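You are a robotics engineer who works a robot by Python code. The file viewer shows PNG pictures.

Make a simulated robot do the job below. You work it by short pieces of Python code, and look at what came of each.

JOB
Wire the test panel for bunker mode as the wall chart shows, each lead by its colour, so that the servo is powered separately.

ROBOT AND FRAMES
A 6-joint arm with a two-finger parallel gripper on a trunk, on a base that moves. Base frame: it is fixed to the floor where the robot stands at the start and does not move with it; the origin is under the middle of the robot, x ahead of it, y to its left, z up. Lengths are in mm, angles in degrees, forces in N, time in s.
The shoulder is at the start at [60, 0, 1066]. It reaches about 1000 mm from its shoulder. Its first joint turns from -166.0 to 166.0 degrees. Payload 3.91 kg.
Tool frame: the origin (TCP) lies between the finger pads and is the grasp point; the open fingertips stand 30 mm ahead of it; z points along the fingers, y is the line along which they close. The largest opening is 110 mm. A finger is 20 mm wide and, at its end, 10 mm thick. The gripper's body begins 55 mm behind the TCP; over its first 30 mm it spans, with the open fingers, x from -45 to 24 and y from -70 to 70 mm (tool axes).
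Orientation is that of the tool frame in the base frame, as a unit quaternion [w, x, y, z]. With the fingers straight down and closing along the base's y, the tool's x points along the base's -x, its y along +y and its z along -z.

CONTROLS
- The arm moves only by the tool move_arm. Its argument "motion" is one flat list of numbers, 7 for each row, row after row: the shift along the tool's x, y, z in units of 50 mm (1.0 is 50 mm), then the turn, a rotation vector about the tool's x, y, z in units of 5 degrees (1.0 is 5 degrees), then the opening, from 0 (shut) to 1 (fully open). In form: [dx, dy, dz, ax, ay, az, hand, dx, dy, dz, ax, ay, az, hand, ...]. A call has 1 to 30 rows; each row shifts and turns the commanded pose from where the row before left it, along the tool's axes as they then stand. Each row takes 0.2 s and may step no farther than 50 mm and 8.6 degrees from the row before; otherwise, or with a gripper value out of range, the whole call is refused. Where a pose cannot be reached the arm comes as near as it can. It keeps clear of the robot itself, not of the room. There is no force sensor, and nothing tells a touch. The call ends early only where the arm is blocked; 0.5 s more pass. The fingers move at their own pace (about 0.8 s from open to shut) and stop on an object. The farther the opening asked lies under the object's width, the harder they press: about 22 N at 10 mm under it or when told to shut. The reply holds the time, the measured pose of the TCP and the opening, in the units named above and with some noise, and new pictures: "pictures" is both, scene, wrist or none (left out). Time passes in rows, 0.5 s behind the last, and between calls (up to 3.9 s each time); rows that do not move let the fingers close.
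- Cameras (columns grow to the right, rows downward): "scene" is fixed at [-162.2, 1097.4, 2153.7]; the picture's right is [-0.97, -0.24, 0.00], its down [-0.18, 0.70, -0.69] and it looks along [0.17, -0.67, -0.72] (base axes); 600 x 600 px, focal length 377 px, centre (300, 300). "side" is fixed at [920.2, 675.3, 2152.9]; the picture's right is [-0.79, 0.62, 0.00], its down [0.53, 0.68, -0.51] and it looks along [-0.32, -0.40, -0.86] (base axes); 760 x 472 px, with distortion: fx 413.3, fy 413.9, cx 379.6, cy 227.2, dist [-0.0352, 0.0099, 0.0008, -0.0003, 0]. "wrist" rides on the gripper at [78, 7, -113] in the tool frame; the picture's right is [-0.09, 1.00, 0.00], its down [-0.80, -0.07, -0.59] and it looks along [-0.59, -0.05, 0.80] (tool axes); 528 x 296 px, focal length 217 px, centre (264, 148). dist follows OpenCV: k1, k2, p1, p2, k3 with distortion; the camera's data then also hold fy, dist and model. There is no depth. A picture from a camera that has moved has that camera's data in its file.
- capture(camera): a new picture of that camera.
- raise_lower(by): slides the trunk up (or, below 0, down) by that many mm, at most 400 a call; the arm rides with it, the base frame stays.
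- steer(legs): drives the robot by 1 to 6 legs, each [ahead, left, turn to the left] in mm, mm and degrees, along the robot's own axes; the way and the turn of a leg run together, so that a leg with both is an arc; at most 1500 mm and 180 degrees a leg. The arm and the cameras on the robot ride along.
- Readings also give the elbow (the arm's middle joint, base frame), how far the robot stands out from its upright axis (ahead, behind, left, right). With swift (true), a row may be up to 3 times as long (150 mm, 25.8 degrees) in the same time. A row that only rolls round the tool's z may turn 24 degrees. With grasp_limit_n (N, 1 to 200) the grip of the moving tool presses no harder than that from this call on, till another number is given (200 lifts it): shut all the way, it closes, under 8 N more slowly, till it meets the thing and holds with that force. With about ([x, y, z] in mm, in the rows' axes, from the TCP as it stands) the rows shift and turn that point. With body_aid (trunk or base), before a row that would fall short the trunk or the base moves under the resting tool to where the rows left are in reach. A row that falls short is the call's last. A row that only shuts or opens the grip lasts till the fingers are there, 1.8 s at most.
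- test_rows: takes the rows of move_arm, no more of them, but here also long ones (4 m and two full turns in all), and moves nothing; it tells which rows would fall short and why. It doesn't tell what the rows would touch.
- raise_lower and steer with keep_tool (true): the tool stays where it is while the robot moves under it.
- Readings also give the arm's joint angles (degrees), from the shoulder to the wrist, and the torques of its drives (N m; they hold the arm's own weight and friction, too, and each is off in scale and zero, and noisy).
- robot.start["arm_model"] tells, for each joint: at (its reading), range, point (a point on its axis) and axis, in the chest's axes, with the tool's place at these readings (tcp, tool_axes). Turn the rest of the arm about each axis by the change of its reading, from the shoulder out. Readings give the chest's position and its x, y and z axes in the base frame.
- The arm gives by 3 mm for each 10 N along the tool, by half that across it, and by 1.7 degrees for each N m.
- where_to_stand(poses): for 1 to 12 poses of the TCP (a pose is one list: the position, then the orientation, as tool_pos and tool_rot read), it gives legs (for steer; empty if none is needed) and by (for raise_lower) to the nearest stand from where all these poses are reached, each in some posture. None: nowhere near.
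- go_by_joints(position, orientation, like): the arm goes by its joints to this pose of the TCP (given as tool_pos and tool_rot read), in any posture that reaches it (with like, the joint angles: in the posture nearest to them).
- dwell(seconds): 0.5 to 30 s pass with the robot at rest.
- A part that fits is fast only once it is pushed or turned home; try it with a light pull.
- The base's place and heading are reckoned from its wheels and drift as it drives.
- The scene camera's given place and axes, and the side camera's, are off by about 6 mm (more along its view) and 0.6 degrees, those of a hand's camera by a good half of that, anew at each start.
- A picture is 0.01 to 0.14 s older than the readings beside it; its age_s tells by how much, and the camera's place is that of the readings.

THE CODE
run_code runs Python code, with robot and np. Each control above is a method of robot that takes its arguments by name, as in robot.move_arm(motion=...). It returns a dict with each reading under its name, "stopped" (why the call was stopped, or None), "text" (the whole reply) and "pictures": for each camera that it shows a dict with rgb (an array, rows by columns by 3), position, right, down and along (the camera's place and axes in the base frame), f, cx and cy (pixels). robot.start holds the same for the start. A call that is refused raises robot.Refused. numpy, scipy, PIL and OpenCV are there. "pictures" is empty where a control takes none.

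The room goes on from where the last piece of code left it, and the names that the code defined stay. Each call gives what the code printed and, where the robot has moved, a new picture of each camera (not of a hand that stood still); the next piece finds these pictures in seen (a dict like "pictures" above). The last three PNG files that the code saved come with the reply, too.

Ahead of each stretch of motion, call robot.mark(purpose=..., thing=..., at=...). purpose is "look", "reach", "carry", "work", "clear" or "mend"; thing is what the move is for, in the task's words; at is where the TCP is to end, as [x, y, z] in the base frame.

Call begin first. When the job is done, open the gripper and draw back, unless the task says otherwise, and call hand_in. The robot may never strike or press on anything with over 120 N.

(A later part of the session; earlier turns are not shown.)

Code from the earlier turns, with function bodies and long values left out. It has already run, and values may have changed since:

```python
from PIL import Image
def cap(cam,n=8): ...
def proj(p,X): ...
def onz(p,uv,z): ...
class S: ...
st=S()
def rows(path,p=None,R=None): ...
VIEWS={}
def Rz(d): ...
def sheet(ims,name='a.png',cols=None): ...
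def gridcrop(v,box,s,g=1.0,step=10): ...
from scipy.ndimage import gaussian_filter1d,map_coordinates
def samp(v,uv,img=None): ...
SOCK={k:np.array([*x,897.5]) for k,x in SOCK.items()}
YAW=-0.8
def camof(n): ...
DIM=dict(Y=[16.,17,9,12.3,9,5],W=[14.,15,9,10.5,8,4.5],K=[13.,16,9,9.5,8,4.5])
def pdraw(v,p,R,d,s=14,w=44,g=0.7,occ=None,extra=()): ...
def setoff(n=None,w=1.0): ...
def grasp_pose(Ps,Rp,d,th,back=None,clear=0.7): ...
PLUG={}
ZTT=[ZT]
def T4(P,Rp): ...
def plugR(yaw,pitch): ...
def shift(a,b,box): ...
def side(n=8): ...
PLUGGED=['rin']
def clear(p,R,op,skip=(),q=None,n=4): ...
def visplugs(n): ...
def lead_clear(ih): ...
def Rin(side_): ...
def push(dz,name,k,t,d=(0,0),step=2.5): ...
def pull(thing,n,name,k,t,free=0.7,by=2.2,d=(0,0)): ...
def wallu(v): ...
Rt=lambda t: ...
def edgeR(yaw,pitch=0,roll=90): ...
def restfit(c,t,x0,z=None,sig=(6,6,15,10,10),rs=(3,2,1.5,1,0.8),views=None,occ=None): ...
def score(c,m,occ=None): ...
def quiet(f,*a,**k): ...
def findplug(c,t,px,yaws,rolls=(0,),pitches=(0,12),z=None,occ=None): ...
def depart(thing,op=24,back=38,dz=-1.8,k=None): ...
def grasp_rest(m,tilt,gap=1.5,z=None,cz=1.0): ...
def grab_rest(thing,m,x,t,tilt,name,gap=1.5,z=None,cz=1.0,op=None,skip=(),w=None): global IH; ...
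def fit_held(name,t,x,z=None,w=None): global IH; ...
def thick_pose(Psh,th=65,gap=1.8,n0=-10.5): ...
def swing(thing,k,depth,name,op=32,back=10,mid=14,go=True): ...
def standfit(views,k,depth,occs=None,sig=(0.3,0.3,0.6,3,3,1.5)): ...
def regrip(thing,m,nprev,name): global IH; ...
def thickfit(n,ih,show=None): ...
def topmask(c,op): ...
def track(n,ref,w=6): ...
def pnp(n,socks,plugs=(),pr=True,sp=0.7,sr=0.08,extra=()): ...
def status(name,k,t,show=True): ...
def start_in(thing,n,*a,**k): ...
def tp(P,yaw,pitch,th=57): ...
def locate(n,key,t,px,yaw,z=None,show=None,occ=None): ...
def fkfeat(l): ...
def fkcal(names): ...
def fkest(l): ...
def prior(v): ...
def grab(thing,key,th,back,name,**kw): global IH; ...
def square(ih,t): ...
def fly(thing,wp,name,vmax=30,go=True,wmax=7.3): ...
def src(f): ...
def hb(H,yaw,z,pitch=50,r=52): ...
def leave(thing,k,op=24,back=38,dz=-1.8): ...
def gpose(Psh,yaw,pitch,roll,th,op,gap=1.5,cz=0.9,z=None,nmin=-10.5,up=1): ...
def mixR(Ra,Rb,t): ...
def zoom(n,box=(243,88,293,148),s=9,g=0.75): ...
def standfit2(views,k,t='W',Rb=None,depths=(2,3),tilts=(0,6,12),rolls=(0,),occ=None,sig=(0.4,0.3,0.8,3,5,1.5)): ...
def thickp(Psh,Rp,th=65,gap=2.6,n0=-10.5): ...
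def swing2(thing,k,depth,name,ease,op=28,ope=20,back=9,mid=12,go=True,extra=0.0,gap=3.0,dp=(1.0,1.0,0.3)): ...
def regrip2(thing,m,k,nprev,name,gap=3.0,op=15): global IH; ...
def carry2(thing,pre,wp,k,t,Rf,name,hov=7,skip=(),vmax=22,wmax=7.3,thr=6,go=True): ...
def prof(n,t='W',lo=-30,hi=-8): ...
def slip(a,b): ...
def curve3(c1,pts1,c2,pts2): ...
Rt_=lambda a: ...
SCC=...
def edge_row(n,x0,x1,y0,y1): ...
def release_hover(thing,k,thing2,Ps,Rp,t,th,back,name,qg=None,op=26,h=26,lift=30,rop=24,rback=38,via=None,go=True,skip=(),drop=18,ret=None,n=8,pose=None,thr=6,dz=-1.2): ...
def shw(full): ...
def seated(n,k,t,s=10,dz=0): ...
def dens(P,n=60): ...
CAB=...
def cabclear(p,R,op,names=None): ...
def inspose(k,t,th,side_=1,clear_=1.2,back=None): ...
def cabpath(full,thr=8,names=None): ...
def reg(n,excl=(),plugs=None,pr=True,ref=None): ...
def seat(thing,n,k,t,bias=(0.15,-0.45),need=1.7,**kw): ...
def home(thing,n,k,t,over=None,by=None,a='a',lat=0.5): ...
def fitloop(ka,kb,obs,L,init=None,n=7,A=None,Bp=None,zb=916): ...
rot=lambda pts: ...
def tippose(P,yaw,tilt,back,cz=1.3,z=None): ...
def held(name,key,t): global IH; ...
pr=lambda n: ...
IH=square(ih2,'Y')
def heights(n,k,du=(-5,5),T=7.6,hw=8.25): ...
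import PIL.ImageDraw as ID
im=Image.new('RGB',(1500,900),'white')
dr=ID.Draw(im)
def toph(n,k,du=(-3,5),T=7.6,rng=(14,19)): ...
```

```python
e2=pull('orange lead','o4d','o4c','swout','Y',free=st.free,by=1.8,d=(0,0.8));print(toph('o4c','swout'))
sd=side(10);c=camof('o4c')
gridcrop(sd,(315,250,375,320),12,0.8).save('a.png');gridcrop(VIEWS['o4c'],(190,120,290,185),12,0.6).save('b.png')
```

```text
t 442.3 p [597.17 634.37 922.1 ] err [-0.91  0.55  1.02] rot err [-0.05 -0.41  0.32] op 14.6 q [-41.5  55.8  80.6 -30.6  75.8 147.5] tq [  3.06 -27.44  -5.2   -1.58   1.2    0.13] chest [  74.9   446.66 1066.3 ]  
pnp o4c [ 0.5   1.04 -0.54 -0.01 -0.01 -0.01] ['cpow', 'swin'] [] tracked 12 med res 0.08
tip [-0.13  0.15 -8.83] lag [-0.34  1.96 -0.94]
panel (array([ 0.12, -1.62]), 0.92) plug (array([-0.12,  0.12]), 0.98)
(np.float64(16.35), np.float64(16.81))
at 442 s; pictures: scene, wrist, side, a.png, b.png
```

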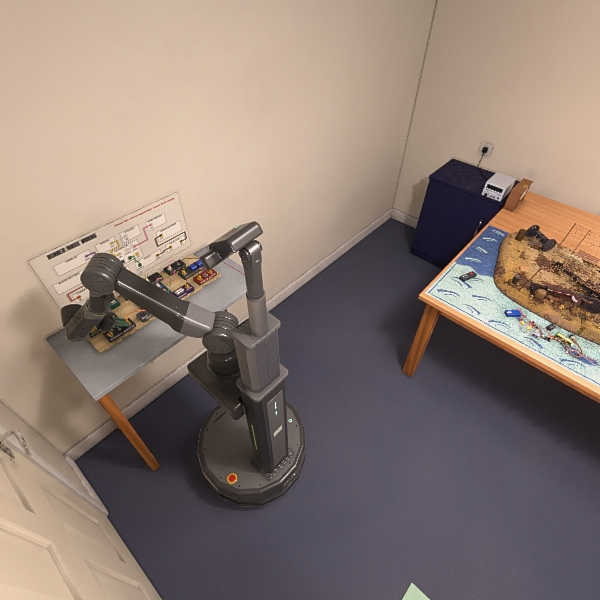

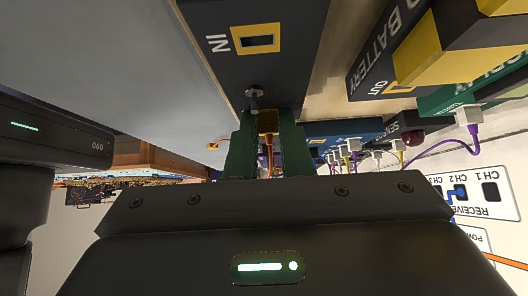

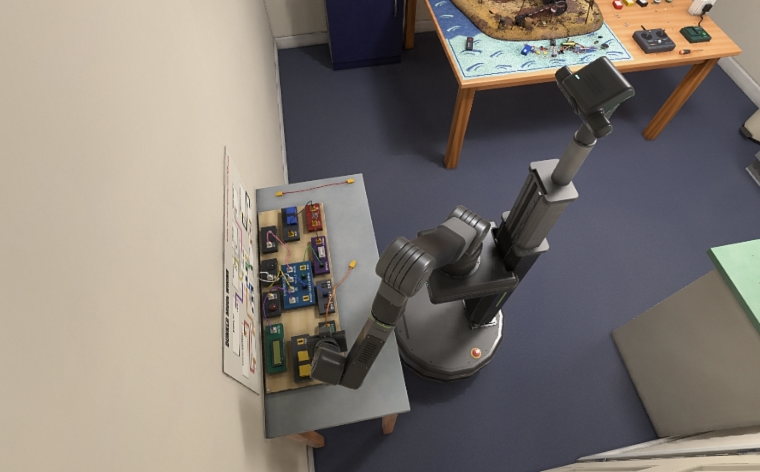

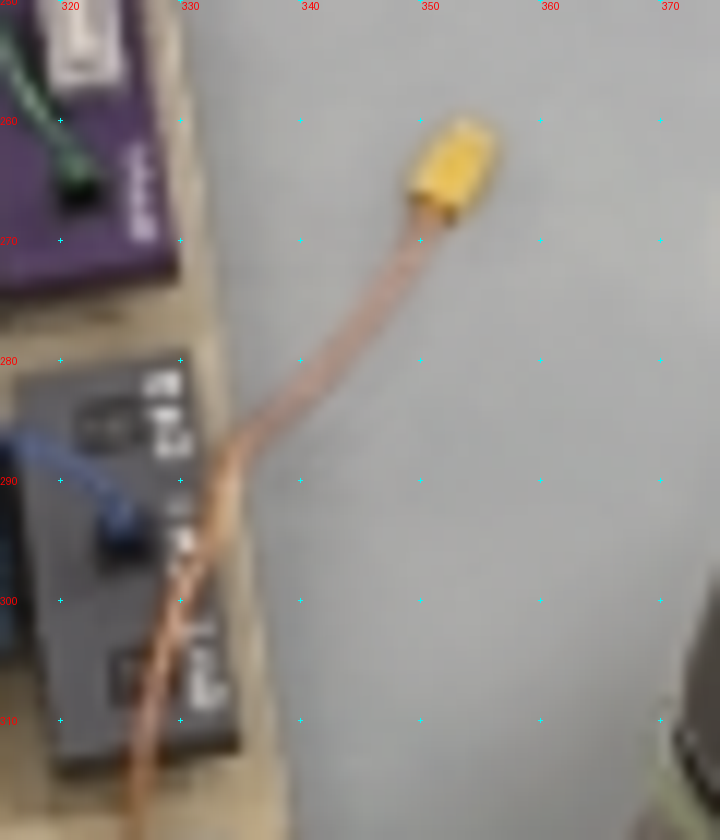

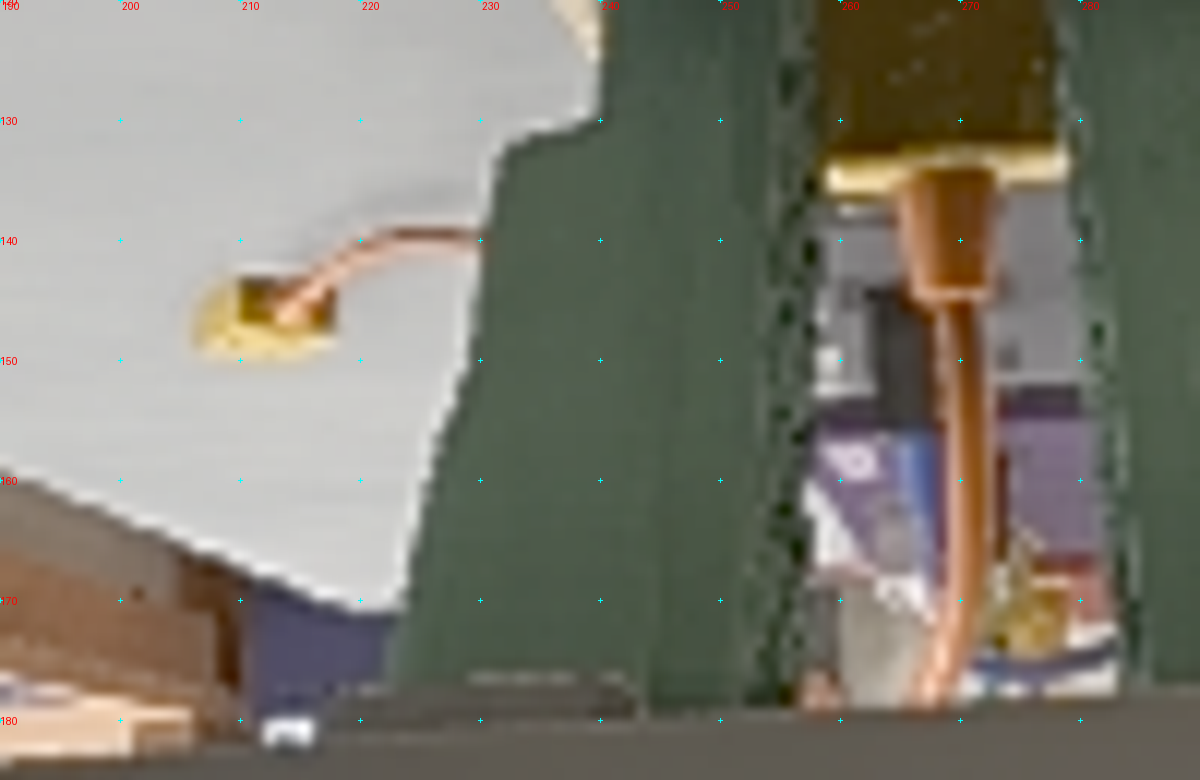

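```python
PLUGGED.append('swout');st.ref=None
A_,B_=onz(sd,(354.8,260.6),866),onz(sd,(351,267.3),866);yw=np.degrees(np.arctan2(*(A_-B_)[1::-1]));print(A_,B_,yw)
x,m=findplug(c,'Y',(212,146.5),[yw-5,yw,yw+5],rolls=(0,),pitches=(0,))
cv=[onz(sd,q,z).round() for q,z in(((349,272),862),((345,277.5),863),((340,283),872),((335.5,287.5),890),((333,293),915),((329.5,302),945),((327,312),955))];print(cv)
CAB['orange']=dens(cv+[(597,603,940),(597,611,918)])
Ps=np.r_[(A_+(B_-A_)*8.6/25.8)[:2],ZTT[0]+3.8];Rp=Rz(yw);print(Ps)
for th in(55,52,49):
    pg,Rg=grasp_pose(Ps,Rp,DIM['Y'],th,clear=1.2);print(th,[x for x in clear(pg,Rg,28,n=4) if x[2]!='table'],cabclear(pg,Rg,28)[:2])
```

```text
[475.71 387.37 866.  ] [492.61 410.08 866.  ] -126.65261794968431
0.66 [ 487.28  408.71 -128.08    9.61   -3.72]
0.65 [ 487.19  408.67 -128.48    9.88   -3.02]
0.65 [ 486.99  408.17 -128.6     9.04   -3.68]
[array([502., 424., 862.]), array([519., 442., 863.]), array([538., 463., 872.]), array([554., 484., 890.]), array([564., 512., 915.]), array([577., 551., 945.]), array([588., 585., 955.])]
[481.34 394.94 863.47]
55 [(2.0, 'motor', 'rx'), (4.3, 'motor', 'Pch2'), (6.2, 'wrist', 'Bch2')] [(np.float64(-10.5), 'wrist', 'blue', [595.0, 498.0, 931.0]), (np.float64(-4.9), 'wrist', 'orange', [574.0, 541.0, 940.0])]
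52 [(4.4, 'motor', 'rx'), (8.9, 'motor', 'Pch2'), (9.6, 'motor', 'Bch2')] [(np.float64(-4.9), 'wrist', 'blue', [598.0, 493.0, 932.0]), (np.float64(2.2), 'motor', 'orange', [563.0, 508.0, 912.0])]
49 [(7.7, 'motor', 'rx'), (12.1, 'motor', 'Bch2'), (15.4, 'motor', 'Pch2')] [(np.float64(2.2), 'wrist', 'blue', [600.0, 491.0, 931.0]), (np.float64(8.3), 'motor', 'orange', [549.0, 477.0, 883.0])]
at 442 s; pictures: none, as the robot has not moved
```

```python
st.dp=np.array([1.2,0.6,-0.3]);st.dr=np.radians([0,-0.4,0.2])
z_=st.R[:,2]
kw=dict(op=28,rop=26,via=(-55,25,32),dz=-1.2,ret=[-18*z_+[0,0,4],-42*z_+[0,0,8]],qg=np.array([-15,52,100,-35,65,-20.]))
full=release_hover('orange lead','swout','orange lead',Ps,Rp,'Y',50,14,'o5',go=False,**kw);cabpath(full,thr=10)
worst=min(cabclear(p+st.dp,R,26)[0][0] for p,R,h in full[3:-1]);print(worst)
if worst>4:
    full=release_hover('orange lead','swout','orange lead',Ps,Rp,'Y',50,14,'o5',go=True,**kw)
    reg('o5r');sheet([seated('o5r','swout','Y',s=12),zoom('o5r',(235,65,300,135),8,0.7)],'a.png')
    gridcrop(VIEWS['o5'],(220,70,320,185),8,0.8).save('b.png')
```

```text
postures [array([-20.,  52.,  99., -26.,  76., -17.]), array([ -7.,  51.,  89., 145., -81., 151.])] grasp clearance [(0.8, 'fing', 'table'), (6.8, 'motor', 'rx'), (11.3, 'motor', 'Bch2'), (13.0, 'motor', 'Pch2')]
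rows 26 qmin [-44.  44.  76. -30.  76. -17.] qmax [-20.  56. 100. -21.  83. 147.] end [-20.  52.  99. -26.  76. -17.] maxstep 9.0 OK
  near (0, [(-0.2, 'fing', 'sw'), (5.5, 'fing', 'swt')])
  near (1, [(-0.3, 'fing', 'sw'), (5.8, 'fing', 'swt')])
  cable 0 [(np.float64(7.8), 'fR', 'orange', [597.0, 611.0, 918.0])]
20.6
postures [array([-20.,  52.,  99., -26.,  76., -17.]), array([ -7.,  51.,  89., 145., -81., 151.])] grasp clearance [(0.8, 'fing', 'table'), (6.8, 'motor', 'rx'), (11.3, 'motor', 'Bch2'), (13.0, 'motor', 'Pch2')]
rows 26 qmin [-44.  44.  76. -30.  76. -17.] qmax [-20.  56. 100. -21.  83. 147.] end [-20.  52.  99. -26.  76. -17.] maxstep 9.0 OK
  near (0, [(-0.2, 'fing', 'sw'), (5.5, 'fing', 'swt')])
  near (1, [(-0.3, 'fing', 'sw'), (5.8, 'fing', 'swt')])
every row is in reach 26
t 443.8 p [598.67 662.09 960.6 ] err [-0.19  0.58  1.15] rot err [ 0.   -0.32  0.29] op 25.6 q [-43.6  53.6  76.4 -28.8  82.  145.5] tq [  0.73 -25.39  -6.32  -1.04   0.63   0.25] chest [  74.81  446.39 1066.6 ]  
t 448.6 p [498.28 418.95 913.8 ] err [-0.11  0.11  0.2 ] rot err [ 0.05 -0.25  0.18] op 27.6 q [-20.4  52.   98.8 -26.3  75.6 -16.5] tq [  0.71 -22.37  -2.76  -0.81   0.73   0.29] chest [  73.47  446.59 1066.  ]  
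pnp o5 [0. 0. 0. 0. 0. 0.] [] [] tracked 0 med res None
pnp o5r [ 0.17  0.37 -0.2  -0.01 -0.03 -0.02] ['bb', 'swin'] [] tracked 0 med res 0.75
at 449 s; pictures: scene, wrist, side, a.png, b.png
```

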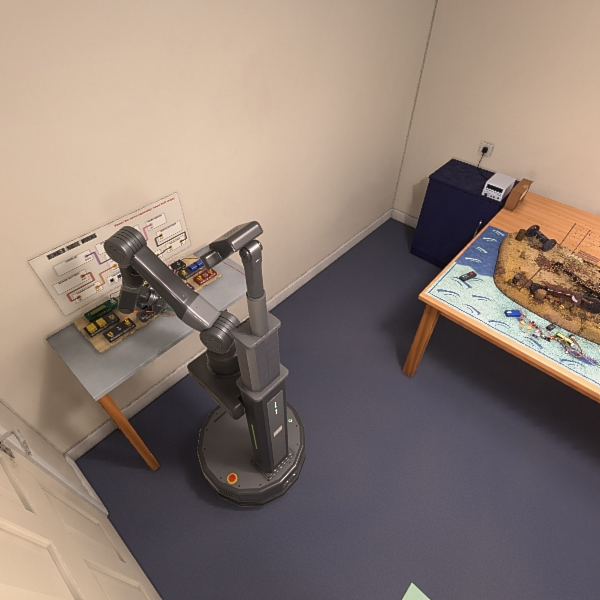

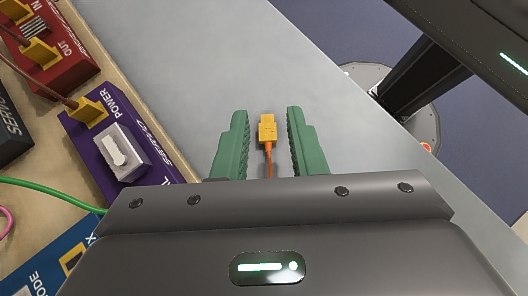

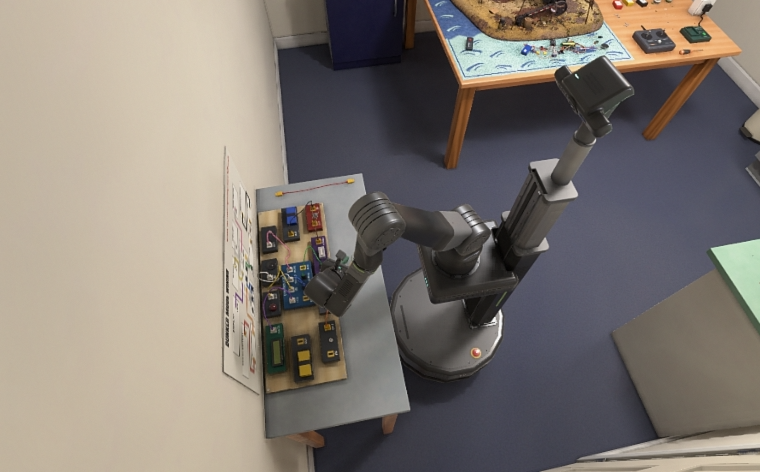

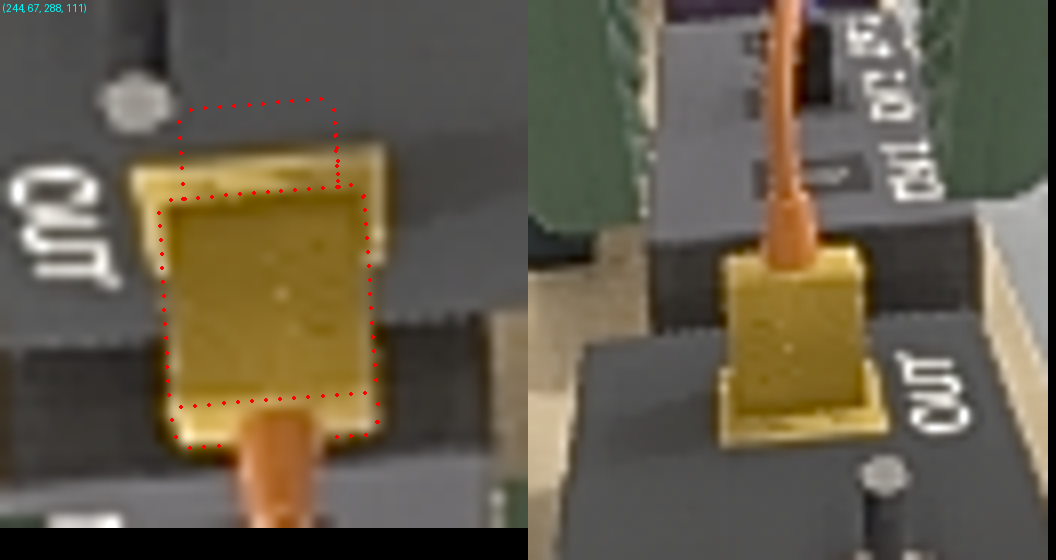

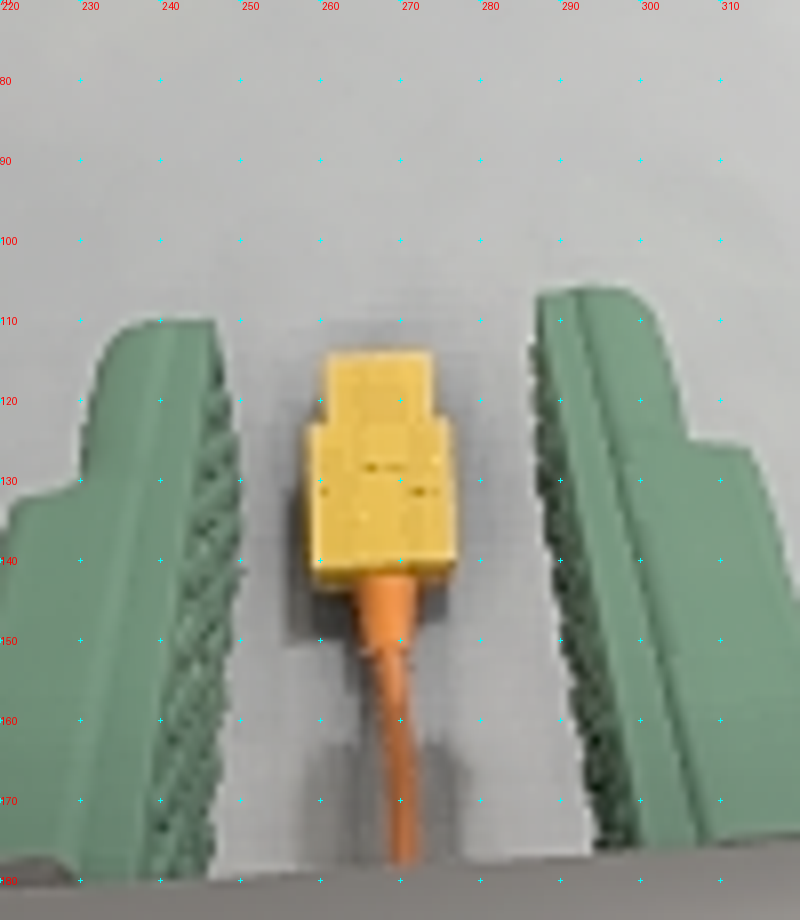

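```python
print(toph('o5r','swout'),toph('b6r','rout'),toph('g1r','spow',du=(3,7)))
EXTRA=['spow','rout'];reg('o5');c=camof('o5')
x,m=findplug(c,'Y',(267.5,129),[-128],rolls=(0,),pitches=(0,8));ims=[pdraw(c,*m,s=10)]
PLUG['org_2']=('Y',x[:3]);locate('o5','org_2','Y',(267.5,129),-128,show=ims);sheet(ims,'b.png')
if abs(x[3])<5.5 and abs(x[4])<4:
    setoff('o5');grab('orange lead','org_2',50,13.8,'o6',clear_=1.1);IH=square(IH,'Y');print(lead_clear(IH),IH[0])
```

```text
(np.float64(16.65), np.float64(17.31)) (np.float64(16.45), np.float64(16.97)) (np.float64(16.8), np.float64(16.35))
pnp o5 [ 0.85 -0.19  0.16  0.01 -0.01  0.02] ['spow', 'rout'] [] tracked 0 med res 0.72
0.77 [ 482.    393.48 -127.54    3.15   -0.47]
0.77 [ 482.    393.5  -127.52    3.21   -0.68]
org_2 0.7 [ 481.86  393.28 -127.84]
offset [ 0.82 -0.23  0.19] [-0.08 -0.15  0.29]
grasp clearance [(1.2, 'fing', 'table'), (5.2, 'motor', 'rx'), (12.7, 'motor', 'Bch2'), (14.3, 'motor', 'Pch2')]
rows 5 qmin [-20.  53.  98. -26.  73. -16.] qmax [-20.  56.  98. -26.  75. -15.] end [-20.  56.  98. -26.  73. -15.] maxstep 1.0 OK
t 450.2 p [498.58 417.53 887.6 ] err [-1.08  0.05  0.08] rot err [-0.3  -0.35  0.26] op 14.7 q [-20.   55.4  98.1 -26.3  73.1 -14.4] tq [  1.   -22.98  -2.78  -0.65   0.8    0.22] chest [  73.29  446.49 1066.  ]  
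true-target [-1.1   0.22 -0.43]
pnp o6 [ 0.6  -0.16  0.82  0.   -0.01  0.  ] ['spow', 'rout', 'aux'] [] tracked 0 med res 0.33
corner [489.94 404.11   1.51] [-0.5   0.06  0.39]
0.56 [ 481.55  393.38 -128.39] [ 0.51  0.03 38.97] [-129.94    0.65 -179.91] finger over shoulder 0.7845761881353972
fit [ 0.14  0.06 -0.06  2.88 -0.15] +- [0.13 0.1  0.3  0.61 0.38] n [92] rms 0.74
0.7841459841246655 [ 0.51  0.07 38.97]
at 450 s; pictures: scene, wrist, side, b.png, a.png
```

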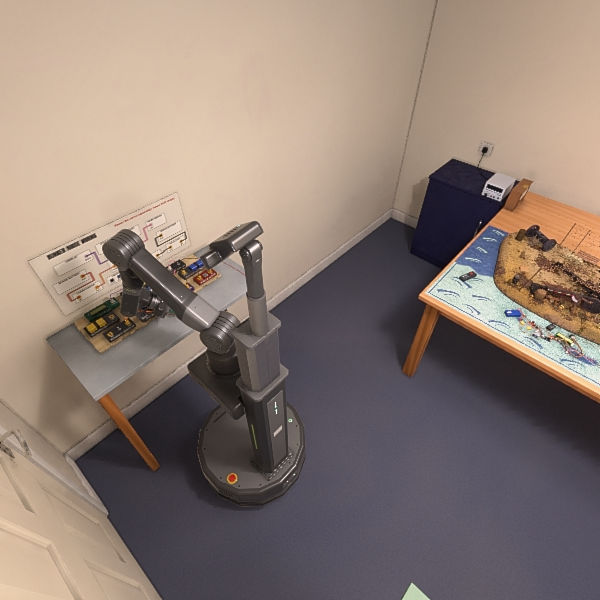

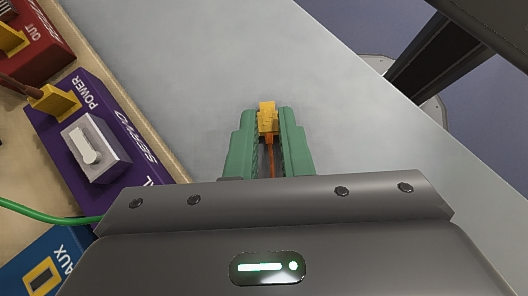

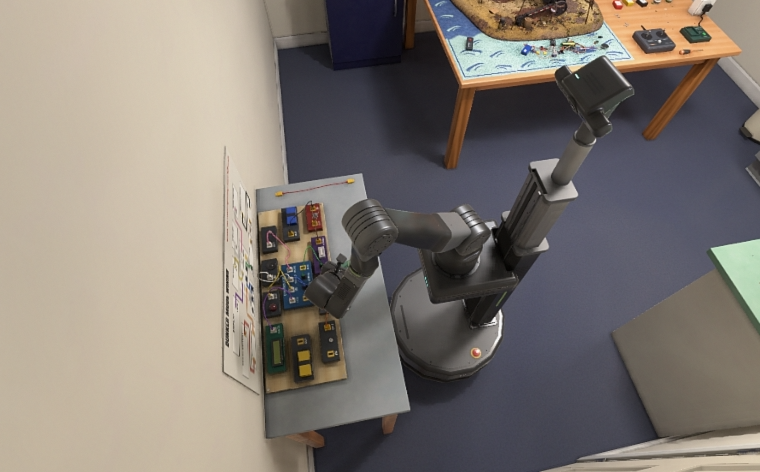

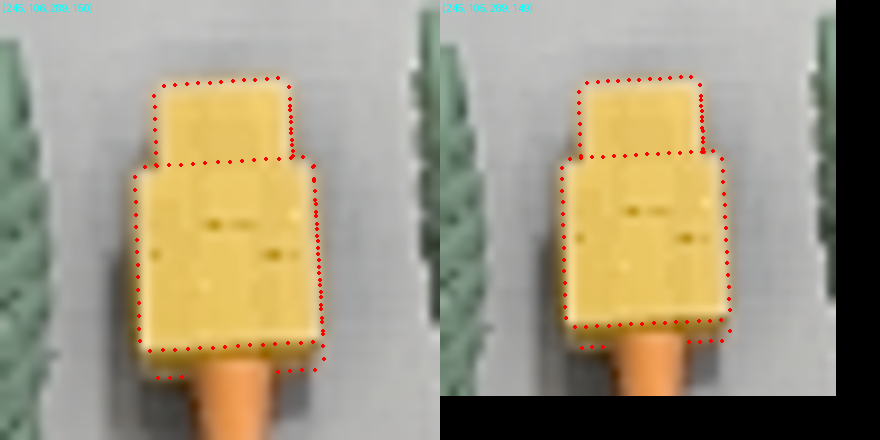

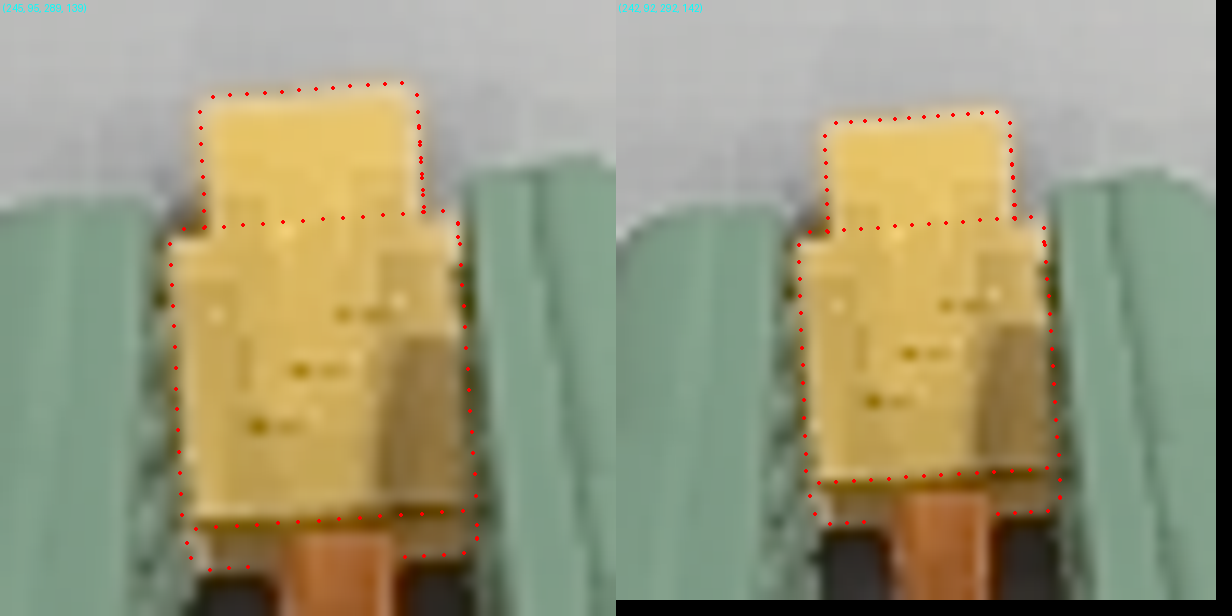

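```python
EXTRA=[]
for k,v in SOCK.items():print(k,np.round(v,1),k in PLUGGED)
for k,v in CAB.items():
    v=np.array(v);print(k,v.shape);print(v[::max(1,len(v)//10)].round())
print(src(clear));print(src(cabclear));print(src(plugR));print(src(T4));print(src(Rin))
s=side(1) if False else None
```

```text
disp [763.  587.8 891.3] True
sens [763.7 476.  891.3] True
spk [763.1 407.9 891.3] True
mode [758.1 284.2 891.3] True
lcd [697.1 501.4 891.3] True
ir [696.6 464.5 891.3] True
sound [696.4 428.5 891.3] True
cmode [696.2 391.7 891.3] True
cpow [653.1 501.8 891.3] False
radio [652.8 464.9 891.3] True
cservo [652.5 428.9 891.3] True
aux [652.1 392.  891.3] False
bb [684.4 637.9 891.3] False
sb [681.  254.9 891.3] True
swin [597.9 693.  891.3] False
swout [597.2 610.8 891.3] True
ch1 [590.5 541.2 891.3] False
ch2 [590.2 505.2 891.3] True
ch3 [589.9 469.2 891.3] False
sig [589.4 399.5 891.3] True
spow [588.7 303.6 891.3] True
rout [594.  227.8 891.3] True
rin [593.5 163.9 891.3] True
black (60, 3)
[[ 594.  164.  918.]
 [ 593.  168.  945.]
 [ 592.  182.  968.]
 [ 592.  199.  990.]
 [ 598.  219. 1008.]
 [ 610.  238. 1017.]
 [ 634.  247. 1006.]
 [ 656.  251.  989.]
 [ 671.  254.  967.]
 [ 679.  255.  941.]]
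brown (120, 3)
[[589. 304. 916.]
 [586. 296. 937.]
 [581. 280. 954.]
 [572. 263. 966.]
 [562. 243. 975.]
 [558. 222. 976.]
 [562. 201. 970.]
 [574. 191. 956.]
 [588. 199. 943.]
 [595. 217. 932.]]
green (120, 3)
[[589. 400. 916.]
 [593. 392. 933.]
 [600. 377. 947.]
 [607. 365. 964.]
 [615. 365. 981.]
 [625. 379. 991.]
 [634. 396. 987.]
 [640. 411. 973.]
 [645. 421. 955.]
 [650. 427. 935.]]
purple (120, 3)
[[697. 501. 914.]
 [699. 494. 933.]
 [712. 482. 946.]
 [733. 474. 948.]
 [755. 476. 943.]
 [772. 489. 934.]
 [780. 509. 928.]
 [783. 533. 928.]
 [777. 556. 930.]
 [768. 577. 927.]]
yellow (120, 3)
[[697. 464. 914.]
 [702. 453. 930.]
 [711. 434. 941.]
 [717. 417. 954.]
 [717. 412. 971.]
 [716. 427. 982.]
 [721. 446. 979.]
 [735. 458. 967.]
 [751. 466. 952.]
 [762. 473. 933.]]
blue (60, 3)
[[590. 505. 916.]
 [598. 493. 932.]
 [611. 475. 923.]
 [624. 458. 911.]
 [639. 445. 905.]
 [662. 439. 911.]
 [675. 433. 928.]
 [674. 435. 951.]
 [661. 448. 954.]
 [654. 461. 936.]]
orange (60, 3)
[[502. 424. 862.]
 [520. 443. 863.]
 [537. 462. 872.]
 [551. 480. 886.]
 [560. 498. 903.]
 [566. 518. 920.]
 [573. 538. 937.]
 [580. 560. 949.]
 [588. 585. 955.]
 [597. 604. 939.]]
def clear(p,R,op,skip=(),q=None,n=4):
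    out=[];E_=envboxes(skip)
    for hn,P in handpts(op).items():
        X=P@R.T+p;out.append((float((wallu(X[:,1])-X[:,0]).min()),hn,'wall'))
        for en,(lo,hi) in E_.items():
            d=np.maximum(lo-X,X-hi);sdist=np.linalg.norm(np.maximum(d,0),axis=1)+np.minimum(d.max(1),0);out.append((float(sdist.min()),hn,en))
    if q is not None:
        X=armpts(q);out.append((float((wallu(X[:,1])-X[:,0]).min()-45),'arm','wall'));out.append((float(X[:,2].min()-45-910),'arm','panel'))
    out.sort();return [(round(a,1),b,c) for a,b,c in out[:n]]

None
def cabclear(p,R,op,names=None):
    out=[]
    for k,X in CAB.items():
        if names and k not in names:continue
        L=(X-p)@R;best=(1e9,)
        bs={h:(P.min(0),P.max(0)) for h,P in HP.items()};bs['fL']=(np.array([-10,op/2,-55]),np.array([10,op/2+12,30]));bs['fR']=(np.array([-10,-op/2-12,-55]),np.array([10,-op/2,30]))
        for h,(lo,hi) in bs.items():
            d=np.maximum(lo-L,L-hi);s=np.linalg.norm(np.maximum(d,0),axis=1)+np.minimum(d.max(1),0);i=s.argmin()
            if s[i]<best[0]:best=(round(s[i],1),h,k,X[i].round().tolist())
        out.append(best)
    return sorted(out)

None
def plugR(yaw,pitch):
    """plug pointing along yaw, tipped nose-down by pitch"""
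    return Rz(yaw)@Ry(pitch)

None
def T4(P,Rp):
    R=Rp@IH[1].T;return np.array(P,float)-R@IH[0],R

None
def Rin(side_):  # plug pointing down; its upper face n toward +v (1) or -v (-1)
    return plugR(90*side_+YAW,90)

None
at 450 s; pictures: none, as the robot has not moved
```

```python
sd=side(10);sc=dict(SCC,rgb=cap('scene',10)['rgb'])
print([np.round(proj(sd,np.array(P))) for P in ([392,100,860],[392,800,860],[806,100,860],[806,800,860])])
Image.fromarray(sd['rgb']).resize((1520,944),Image.BICUBIC).save('a.png')
Image.fromarray(VIEWS['o6']['rgb']).resize((1584,888),Image.BICUBIC).rotate(180).save('b.png')
```

```text
[array([[364., 191.]]), array([[404., 378.]]), array([[256., 208.]]), array([[266., 406.]])]
at 450 s; pictures: a.png, b.png
```

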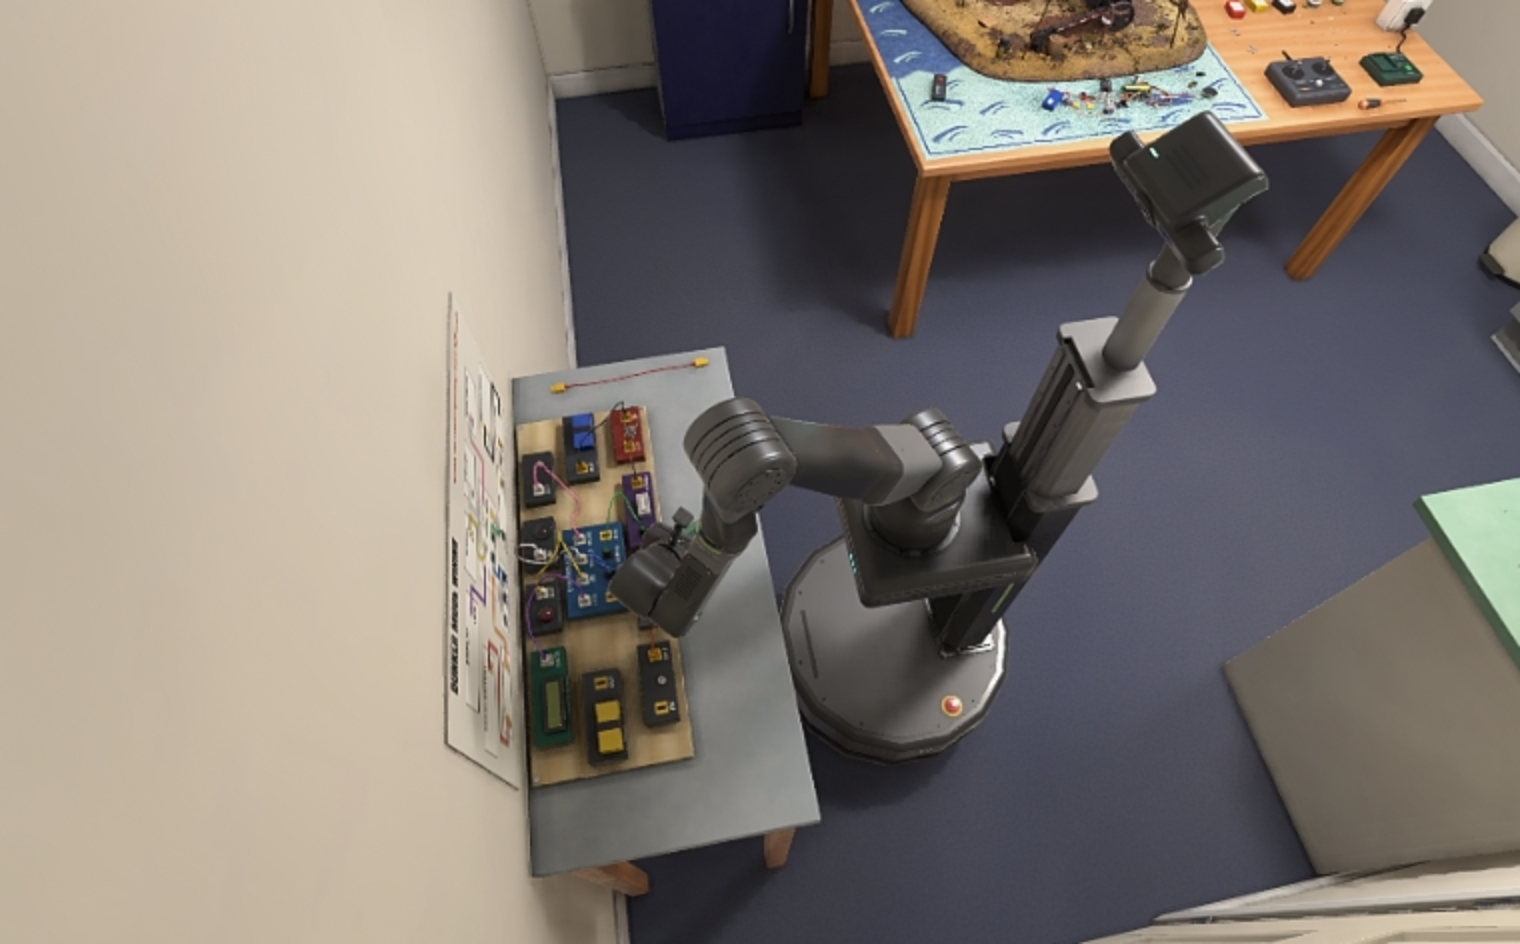

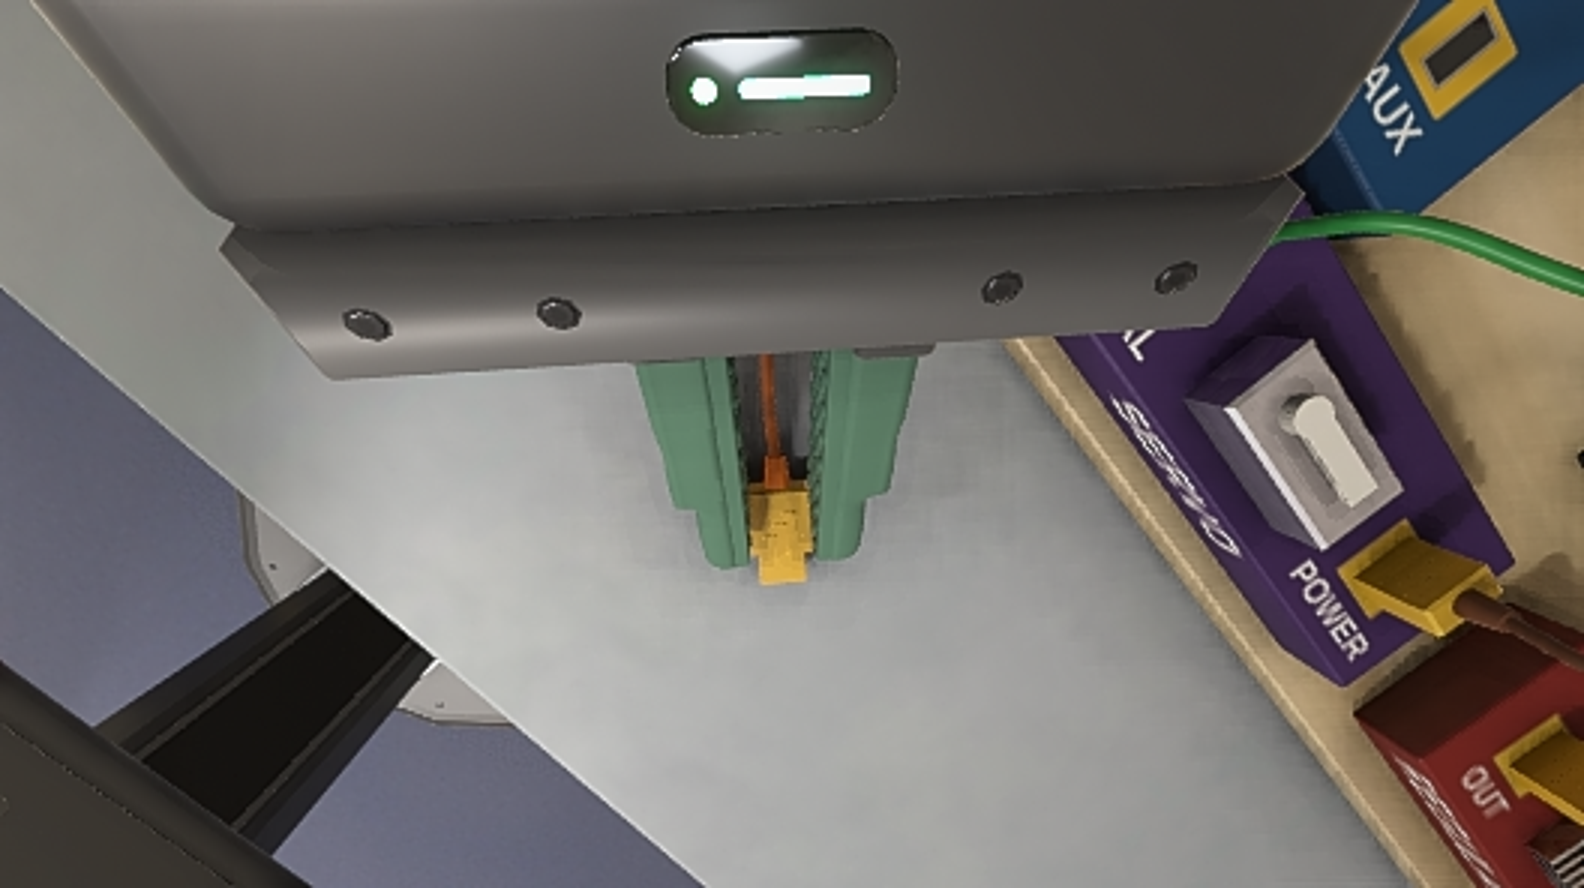

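```python
st.dp=np.array([0.5,2.2,0.4]);st.dr=np.radians([0.05,-0.5,0.3])
wp=[((480,395,885),plugR(232,18)),((481,435,935),plugR(226,46)),((492,475,965),plugR(185,62)),((525,520,985),plugR(135,72)),((585,535,985),plugR(102,80)),((640,518,948),plugR(91,87))]
path=carry2('orange lead',[],wp,'cpow','Y',Rin(1),'o7',hov=7,go=False)
print(len(path));cabpath(path,thr=10,names=['black','brown','green','purple','yellow','blue'])
for p,R,h in path:
    P=p+R@IH[0];Rp=R@IH[1];rear=P-Rp[:,0]*22
    print(P.round(),R[:,2].round(2),round(np.linalg.norm(rear-(SOCK['swout']+[0,0,24]))))
print(robot.test_rows(motion=rows(path[:30]))['text'])
```

```text
rows 32 qmin [-34.  17.  82. -37.  33. -31.] qmax [-12.  54. 119.  -1.  72. 139.] end [-28.  54.  82. -37.  71. 139.] maxstep 14.0 OK
32
[480. 392. 868.] [-0.44 -0.56 -0.7 ] 231
[479. 391. 877.] [-0.39 -0.48 -0.78] 231
[479. 394. 887.] [-0.33 -0.4  -0.86] 228
[478. 401. 900.] [-0.26 -0.31 -0.91] 222
[478. 412. 915.] [-0.19 -0.22 -0.96] 214
[478. 425. 928.] [-0.12 -0.12 -0.99] 206
[481. 435. 937.] [-0.05 -0.04 -1.  ] 200
[482. 442. 943.] [-0.01 -0.02 -1.  ] 196
[484. 449. 949.] [ 0.03 -0.   -1.  ] 192
[486. 455. 954.] [ 0.08  0.01 -1.  ] 189
[488. 461. 958.] [ 0.12  0.02 -0.99] 186
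[490. 468. 962.] [ 0.17  0.02 -0.99] 183
[492. 474. 966.] [ 0.2   0.01 -0.98] 180
[494. 481. 969.] [ 0.23 -0.03 -0.97] 177
[498. 488. 973.] [ 0.24 -0.07 -0.97] 173
[502. 495. 977.] [ 0.26 -0.11 -0.96] 168
[507. 502. 980.] [ 0.26 -0.15 -0.95] 163
[513. 508. 982.] [ 0.26 -0.2  -0.94] 158
[520. 514. 984.] [ 0.26 -0.24 -0.94] 153
[526. 519. 985.] [ 0.25 -0.28 -0.93] 148
[536. 524. 985.] [ 0.22 -0.34 -0.91] 141
[550. 528. 985.] [ 0.19 -0.39 -0.9 ] 134
[564. 532. 985.] [ 0.15 -0.44 -0.89] 127
[580. 533. 985.] [ 0.11 -0.48 -0.87] 123
[596. 531. 982.] [ 0.08 -0.52 -0.85] 121
[615. 526. 971.] [ 0.05 -0.55 -0.83] 118
[632. 520. 956.] [ 0.02 -0.58 -0.81] 117
[643. 513. 941.] [-0.   -0.61 -0.79] 119
[650. 504. 926.] [-0.01 -0.63 -0.77] 123
[652. 500. 917.] [-0.02 -0.64 -0.77] 126
[652. 500. 911.] [-0.02 -0.64 -0.77] 125
[652. 500. 907.] [-0.02 -0.64 -0.77] 125
every row is in reach
at 450 s; pictures: scene, wrist, side
```

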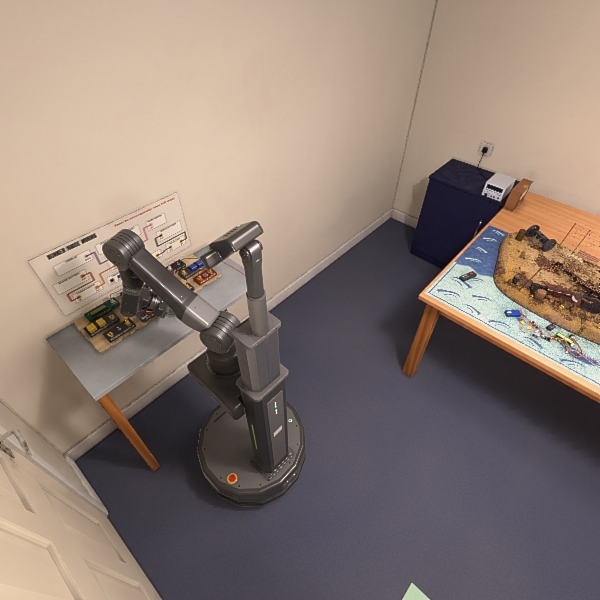

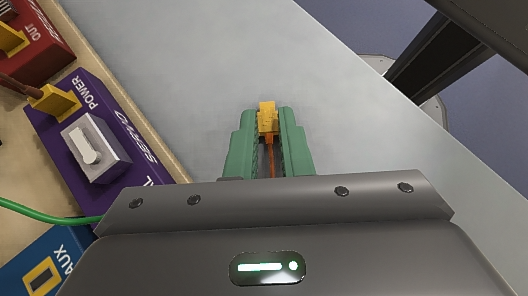

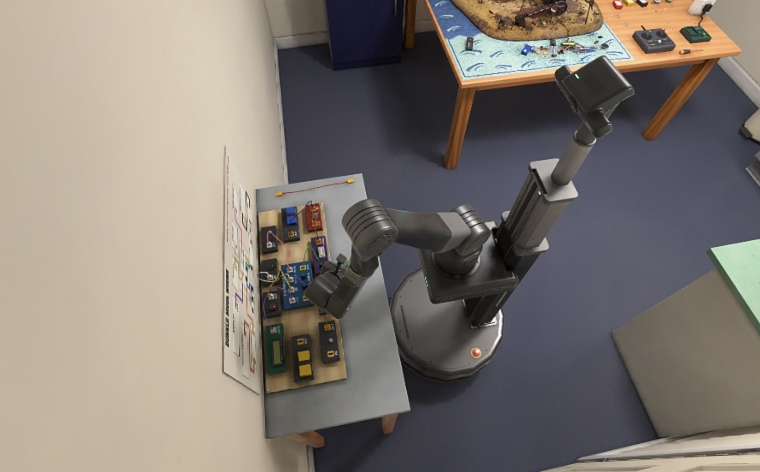

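```python
path=carry2('orange lead',[],wp,'cpow','Y',Rin(1),'o7',hov=7)
print(st.op,st.tq)
Image.fromarray(VIEWS['o7']['rgb']).resize((1584,888),Image.BICUBIC).rotate(180).save('b.png')
```

```text
rows 32 qmin [-34.  17.  82. -37.  33. -31.] qmax [-12.  54. 119.  -1.  72. 139.] end [-28.  54.  82. -37.  71. 139.] maxstep 14.0 OK
every row is in reach
t 456.6 p [652.12 526.32 947.2 ] err [-0.77  2.14  0.44] rot err [-0.21 -0.63  0.27] op 14.7 q [-28.5  52.6  82.3 -36.9  71.1 139. ] tq [  0.23 -25.59  -5.92  -1.22   0.39   0.25] chest [  73.46  446.81 1066.  ]  
t 457.3 p [652.62 525.8  937.6 ] err [-0.27  1.62  0.84] rot err [-0.08 -0.71  0.23] op 14.7 q [-28.5  53.5  82.5 -37.2  70.1 139.6] tq [  1.22 -25.4   -5.79  -1.16   0.4    0.23] chest [  73.42  446.9  1066.  ]  
pnp o7 [ 0.05  0.42  0.04  0.   -0.   -0.  ] ['cpow', 'ch1'] [] tracked 0 med res 0.4
tip [-0.86 -0.5   6.94]
o7 cam [ 0.33 -1.81  0.14 -0.03 -0.02  0.05] read [ 0.22 -0.22  0.58  0.07 -0.03 -0.08] 
    fk [-0.43 -0.95  2.24  0.01 -0.05  0.05] cmd [ 0.48 -1.83 -0.26  0.15  0.68 -0.31]
14.7 [  1.22 -25.4   -5.79  -1.16   0.4    0.23]
at 457 s; pictures: scene, wrist, side, a.png, b.png
```

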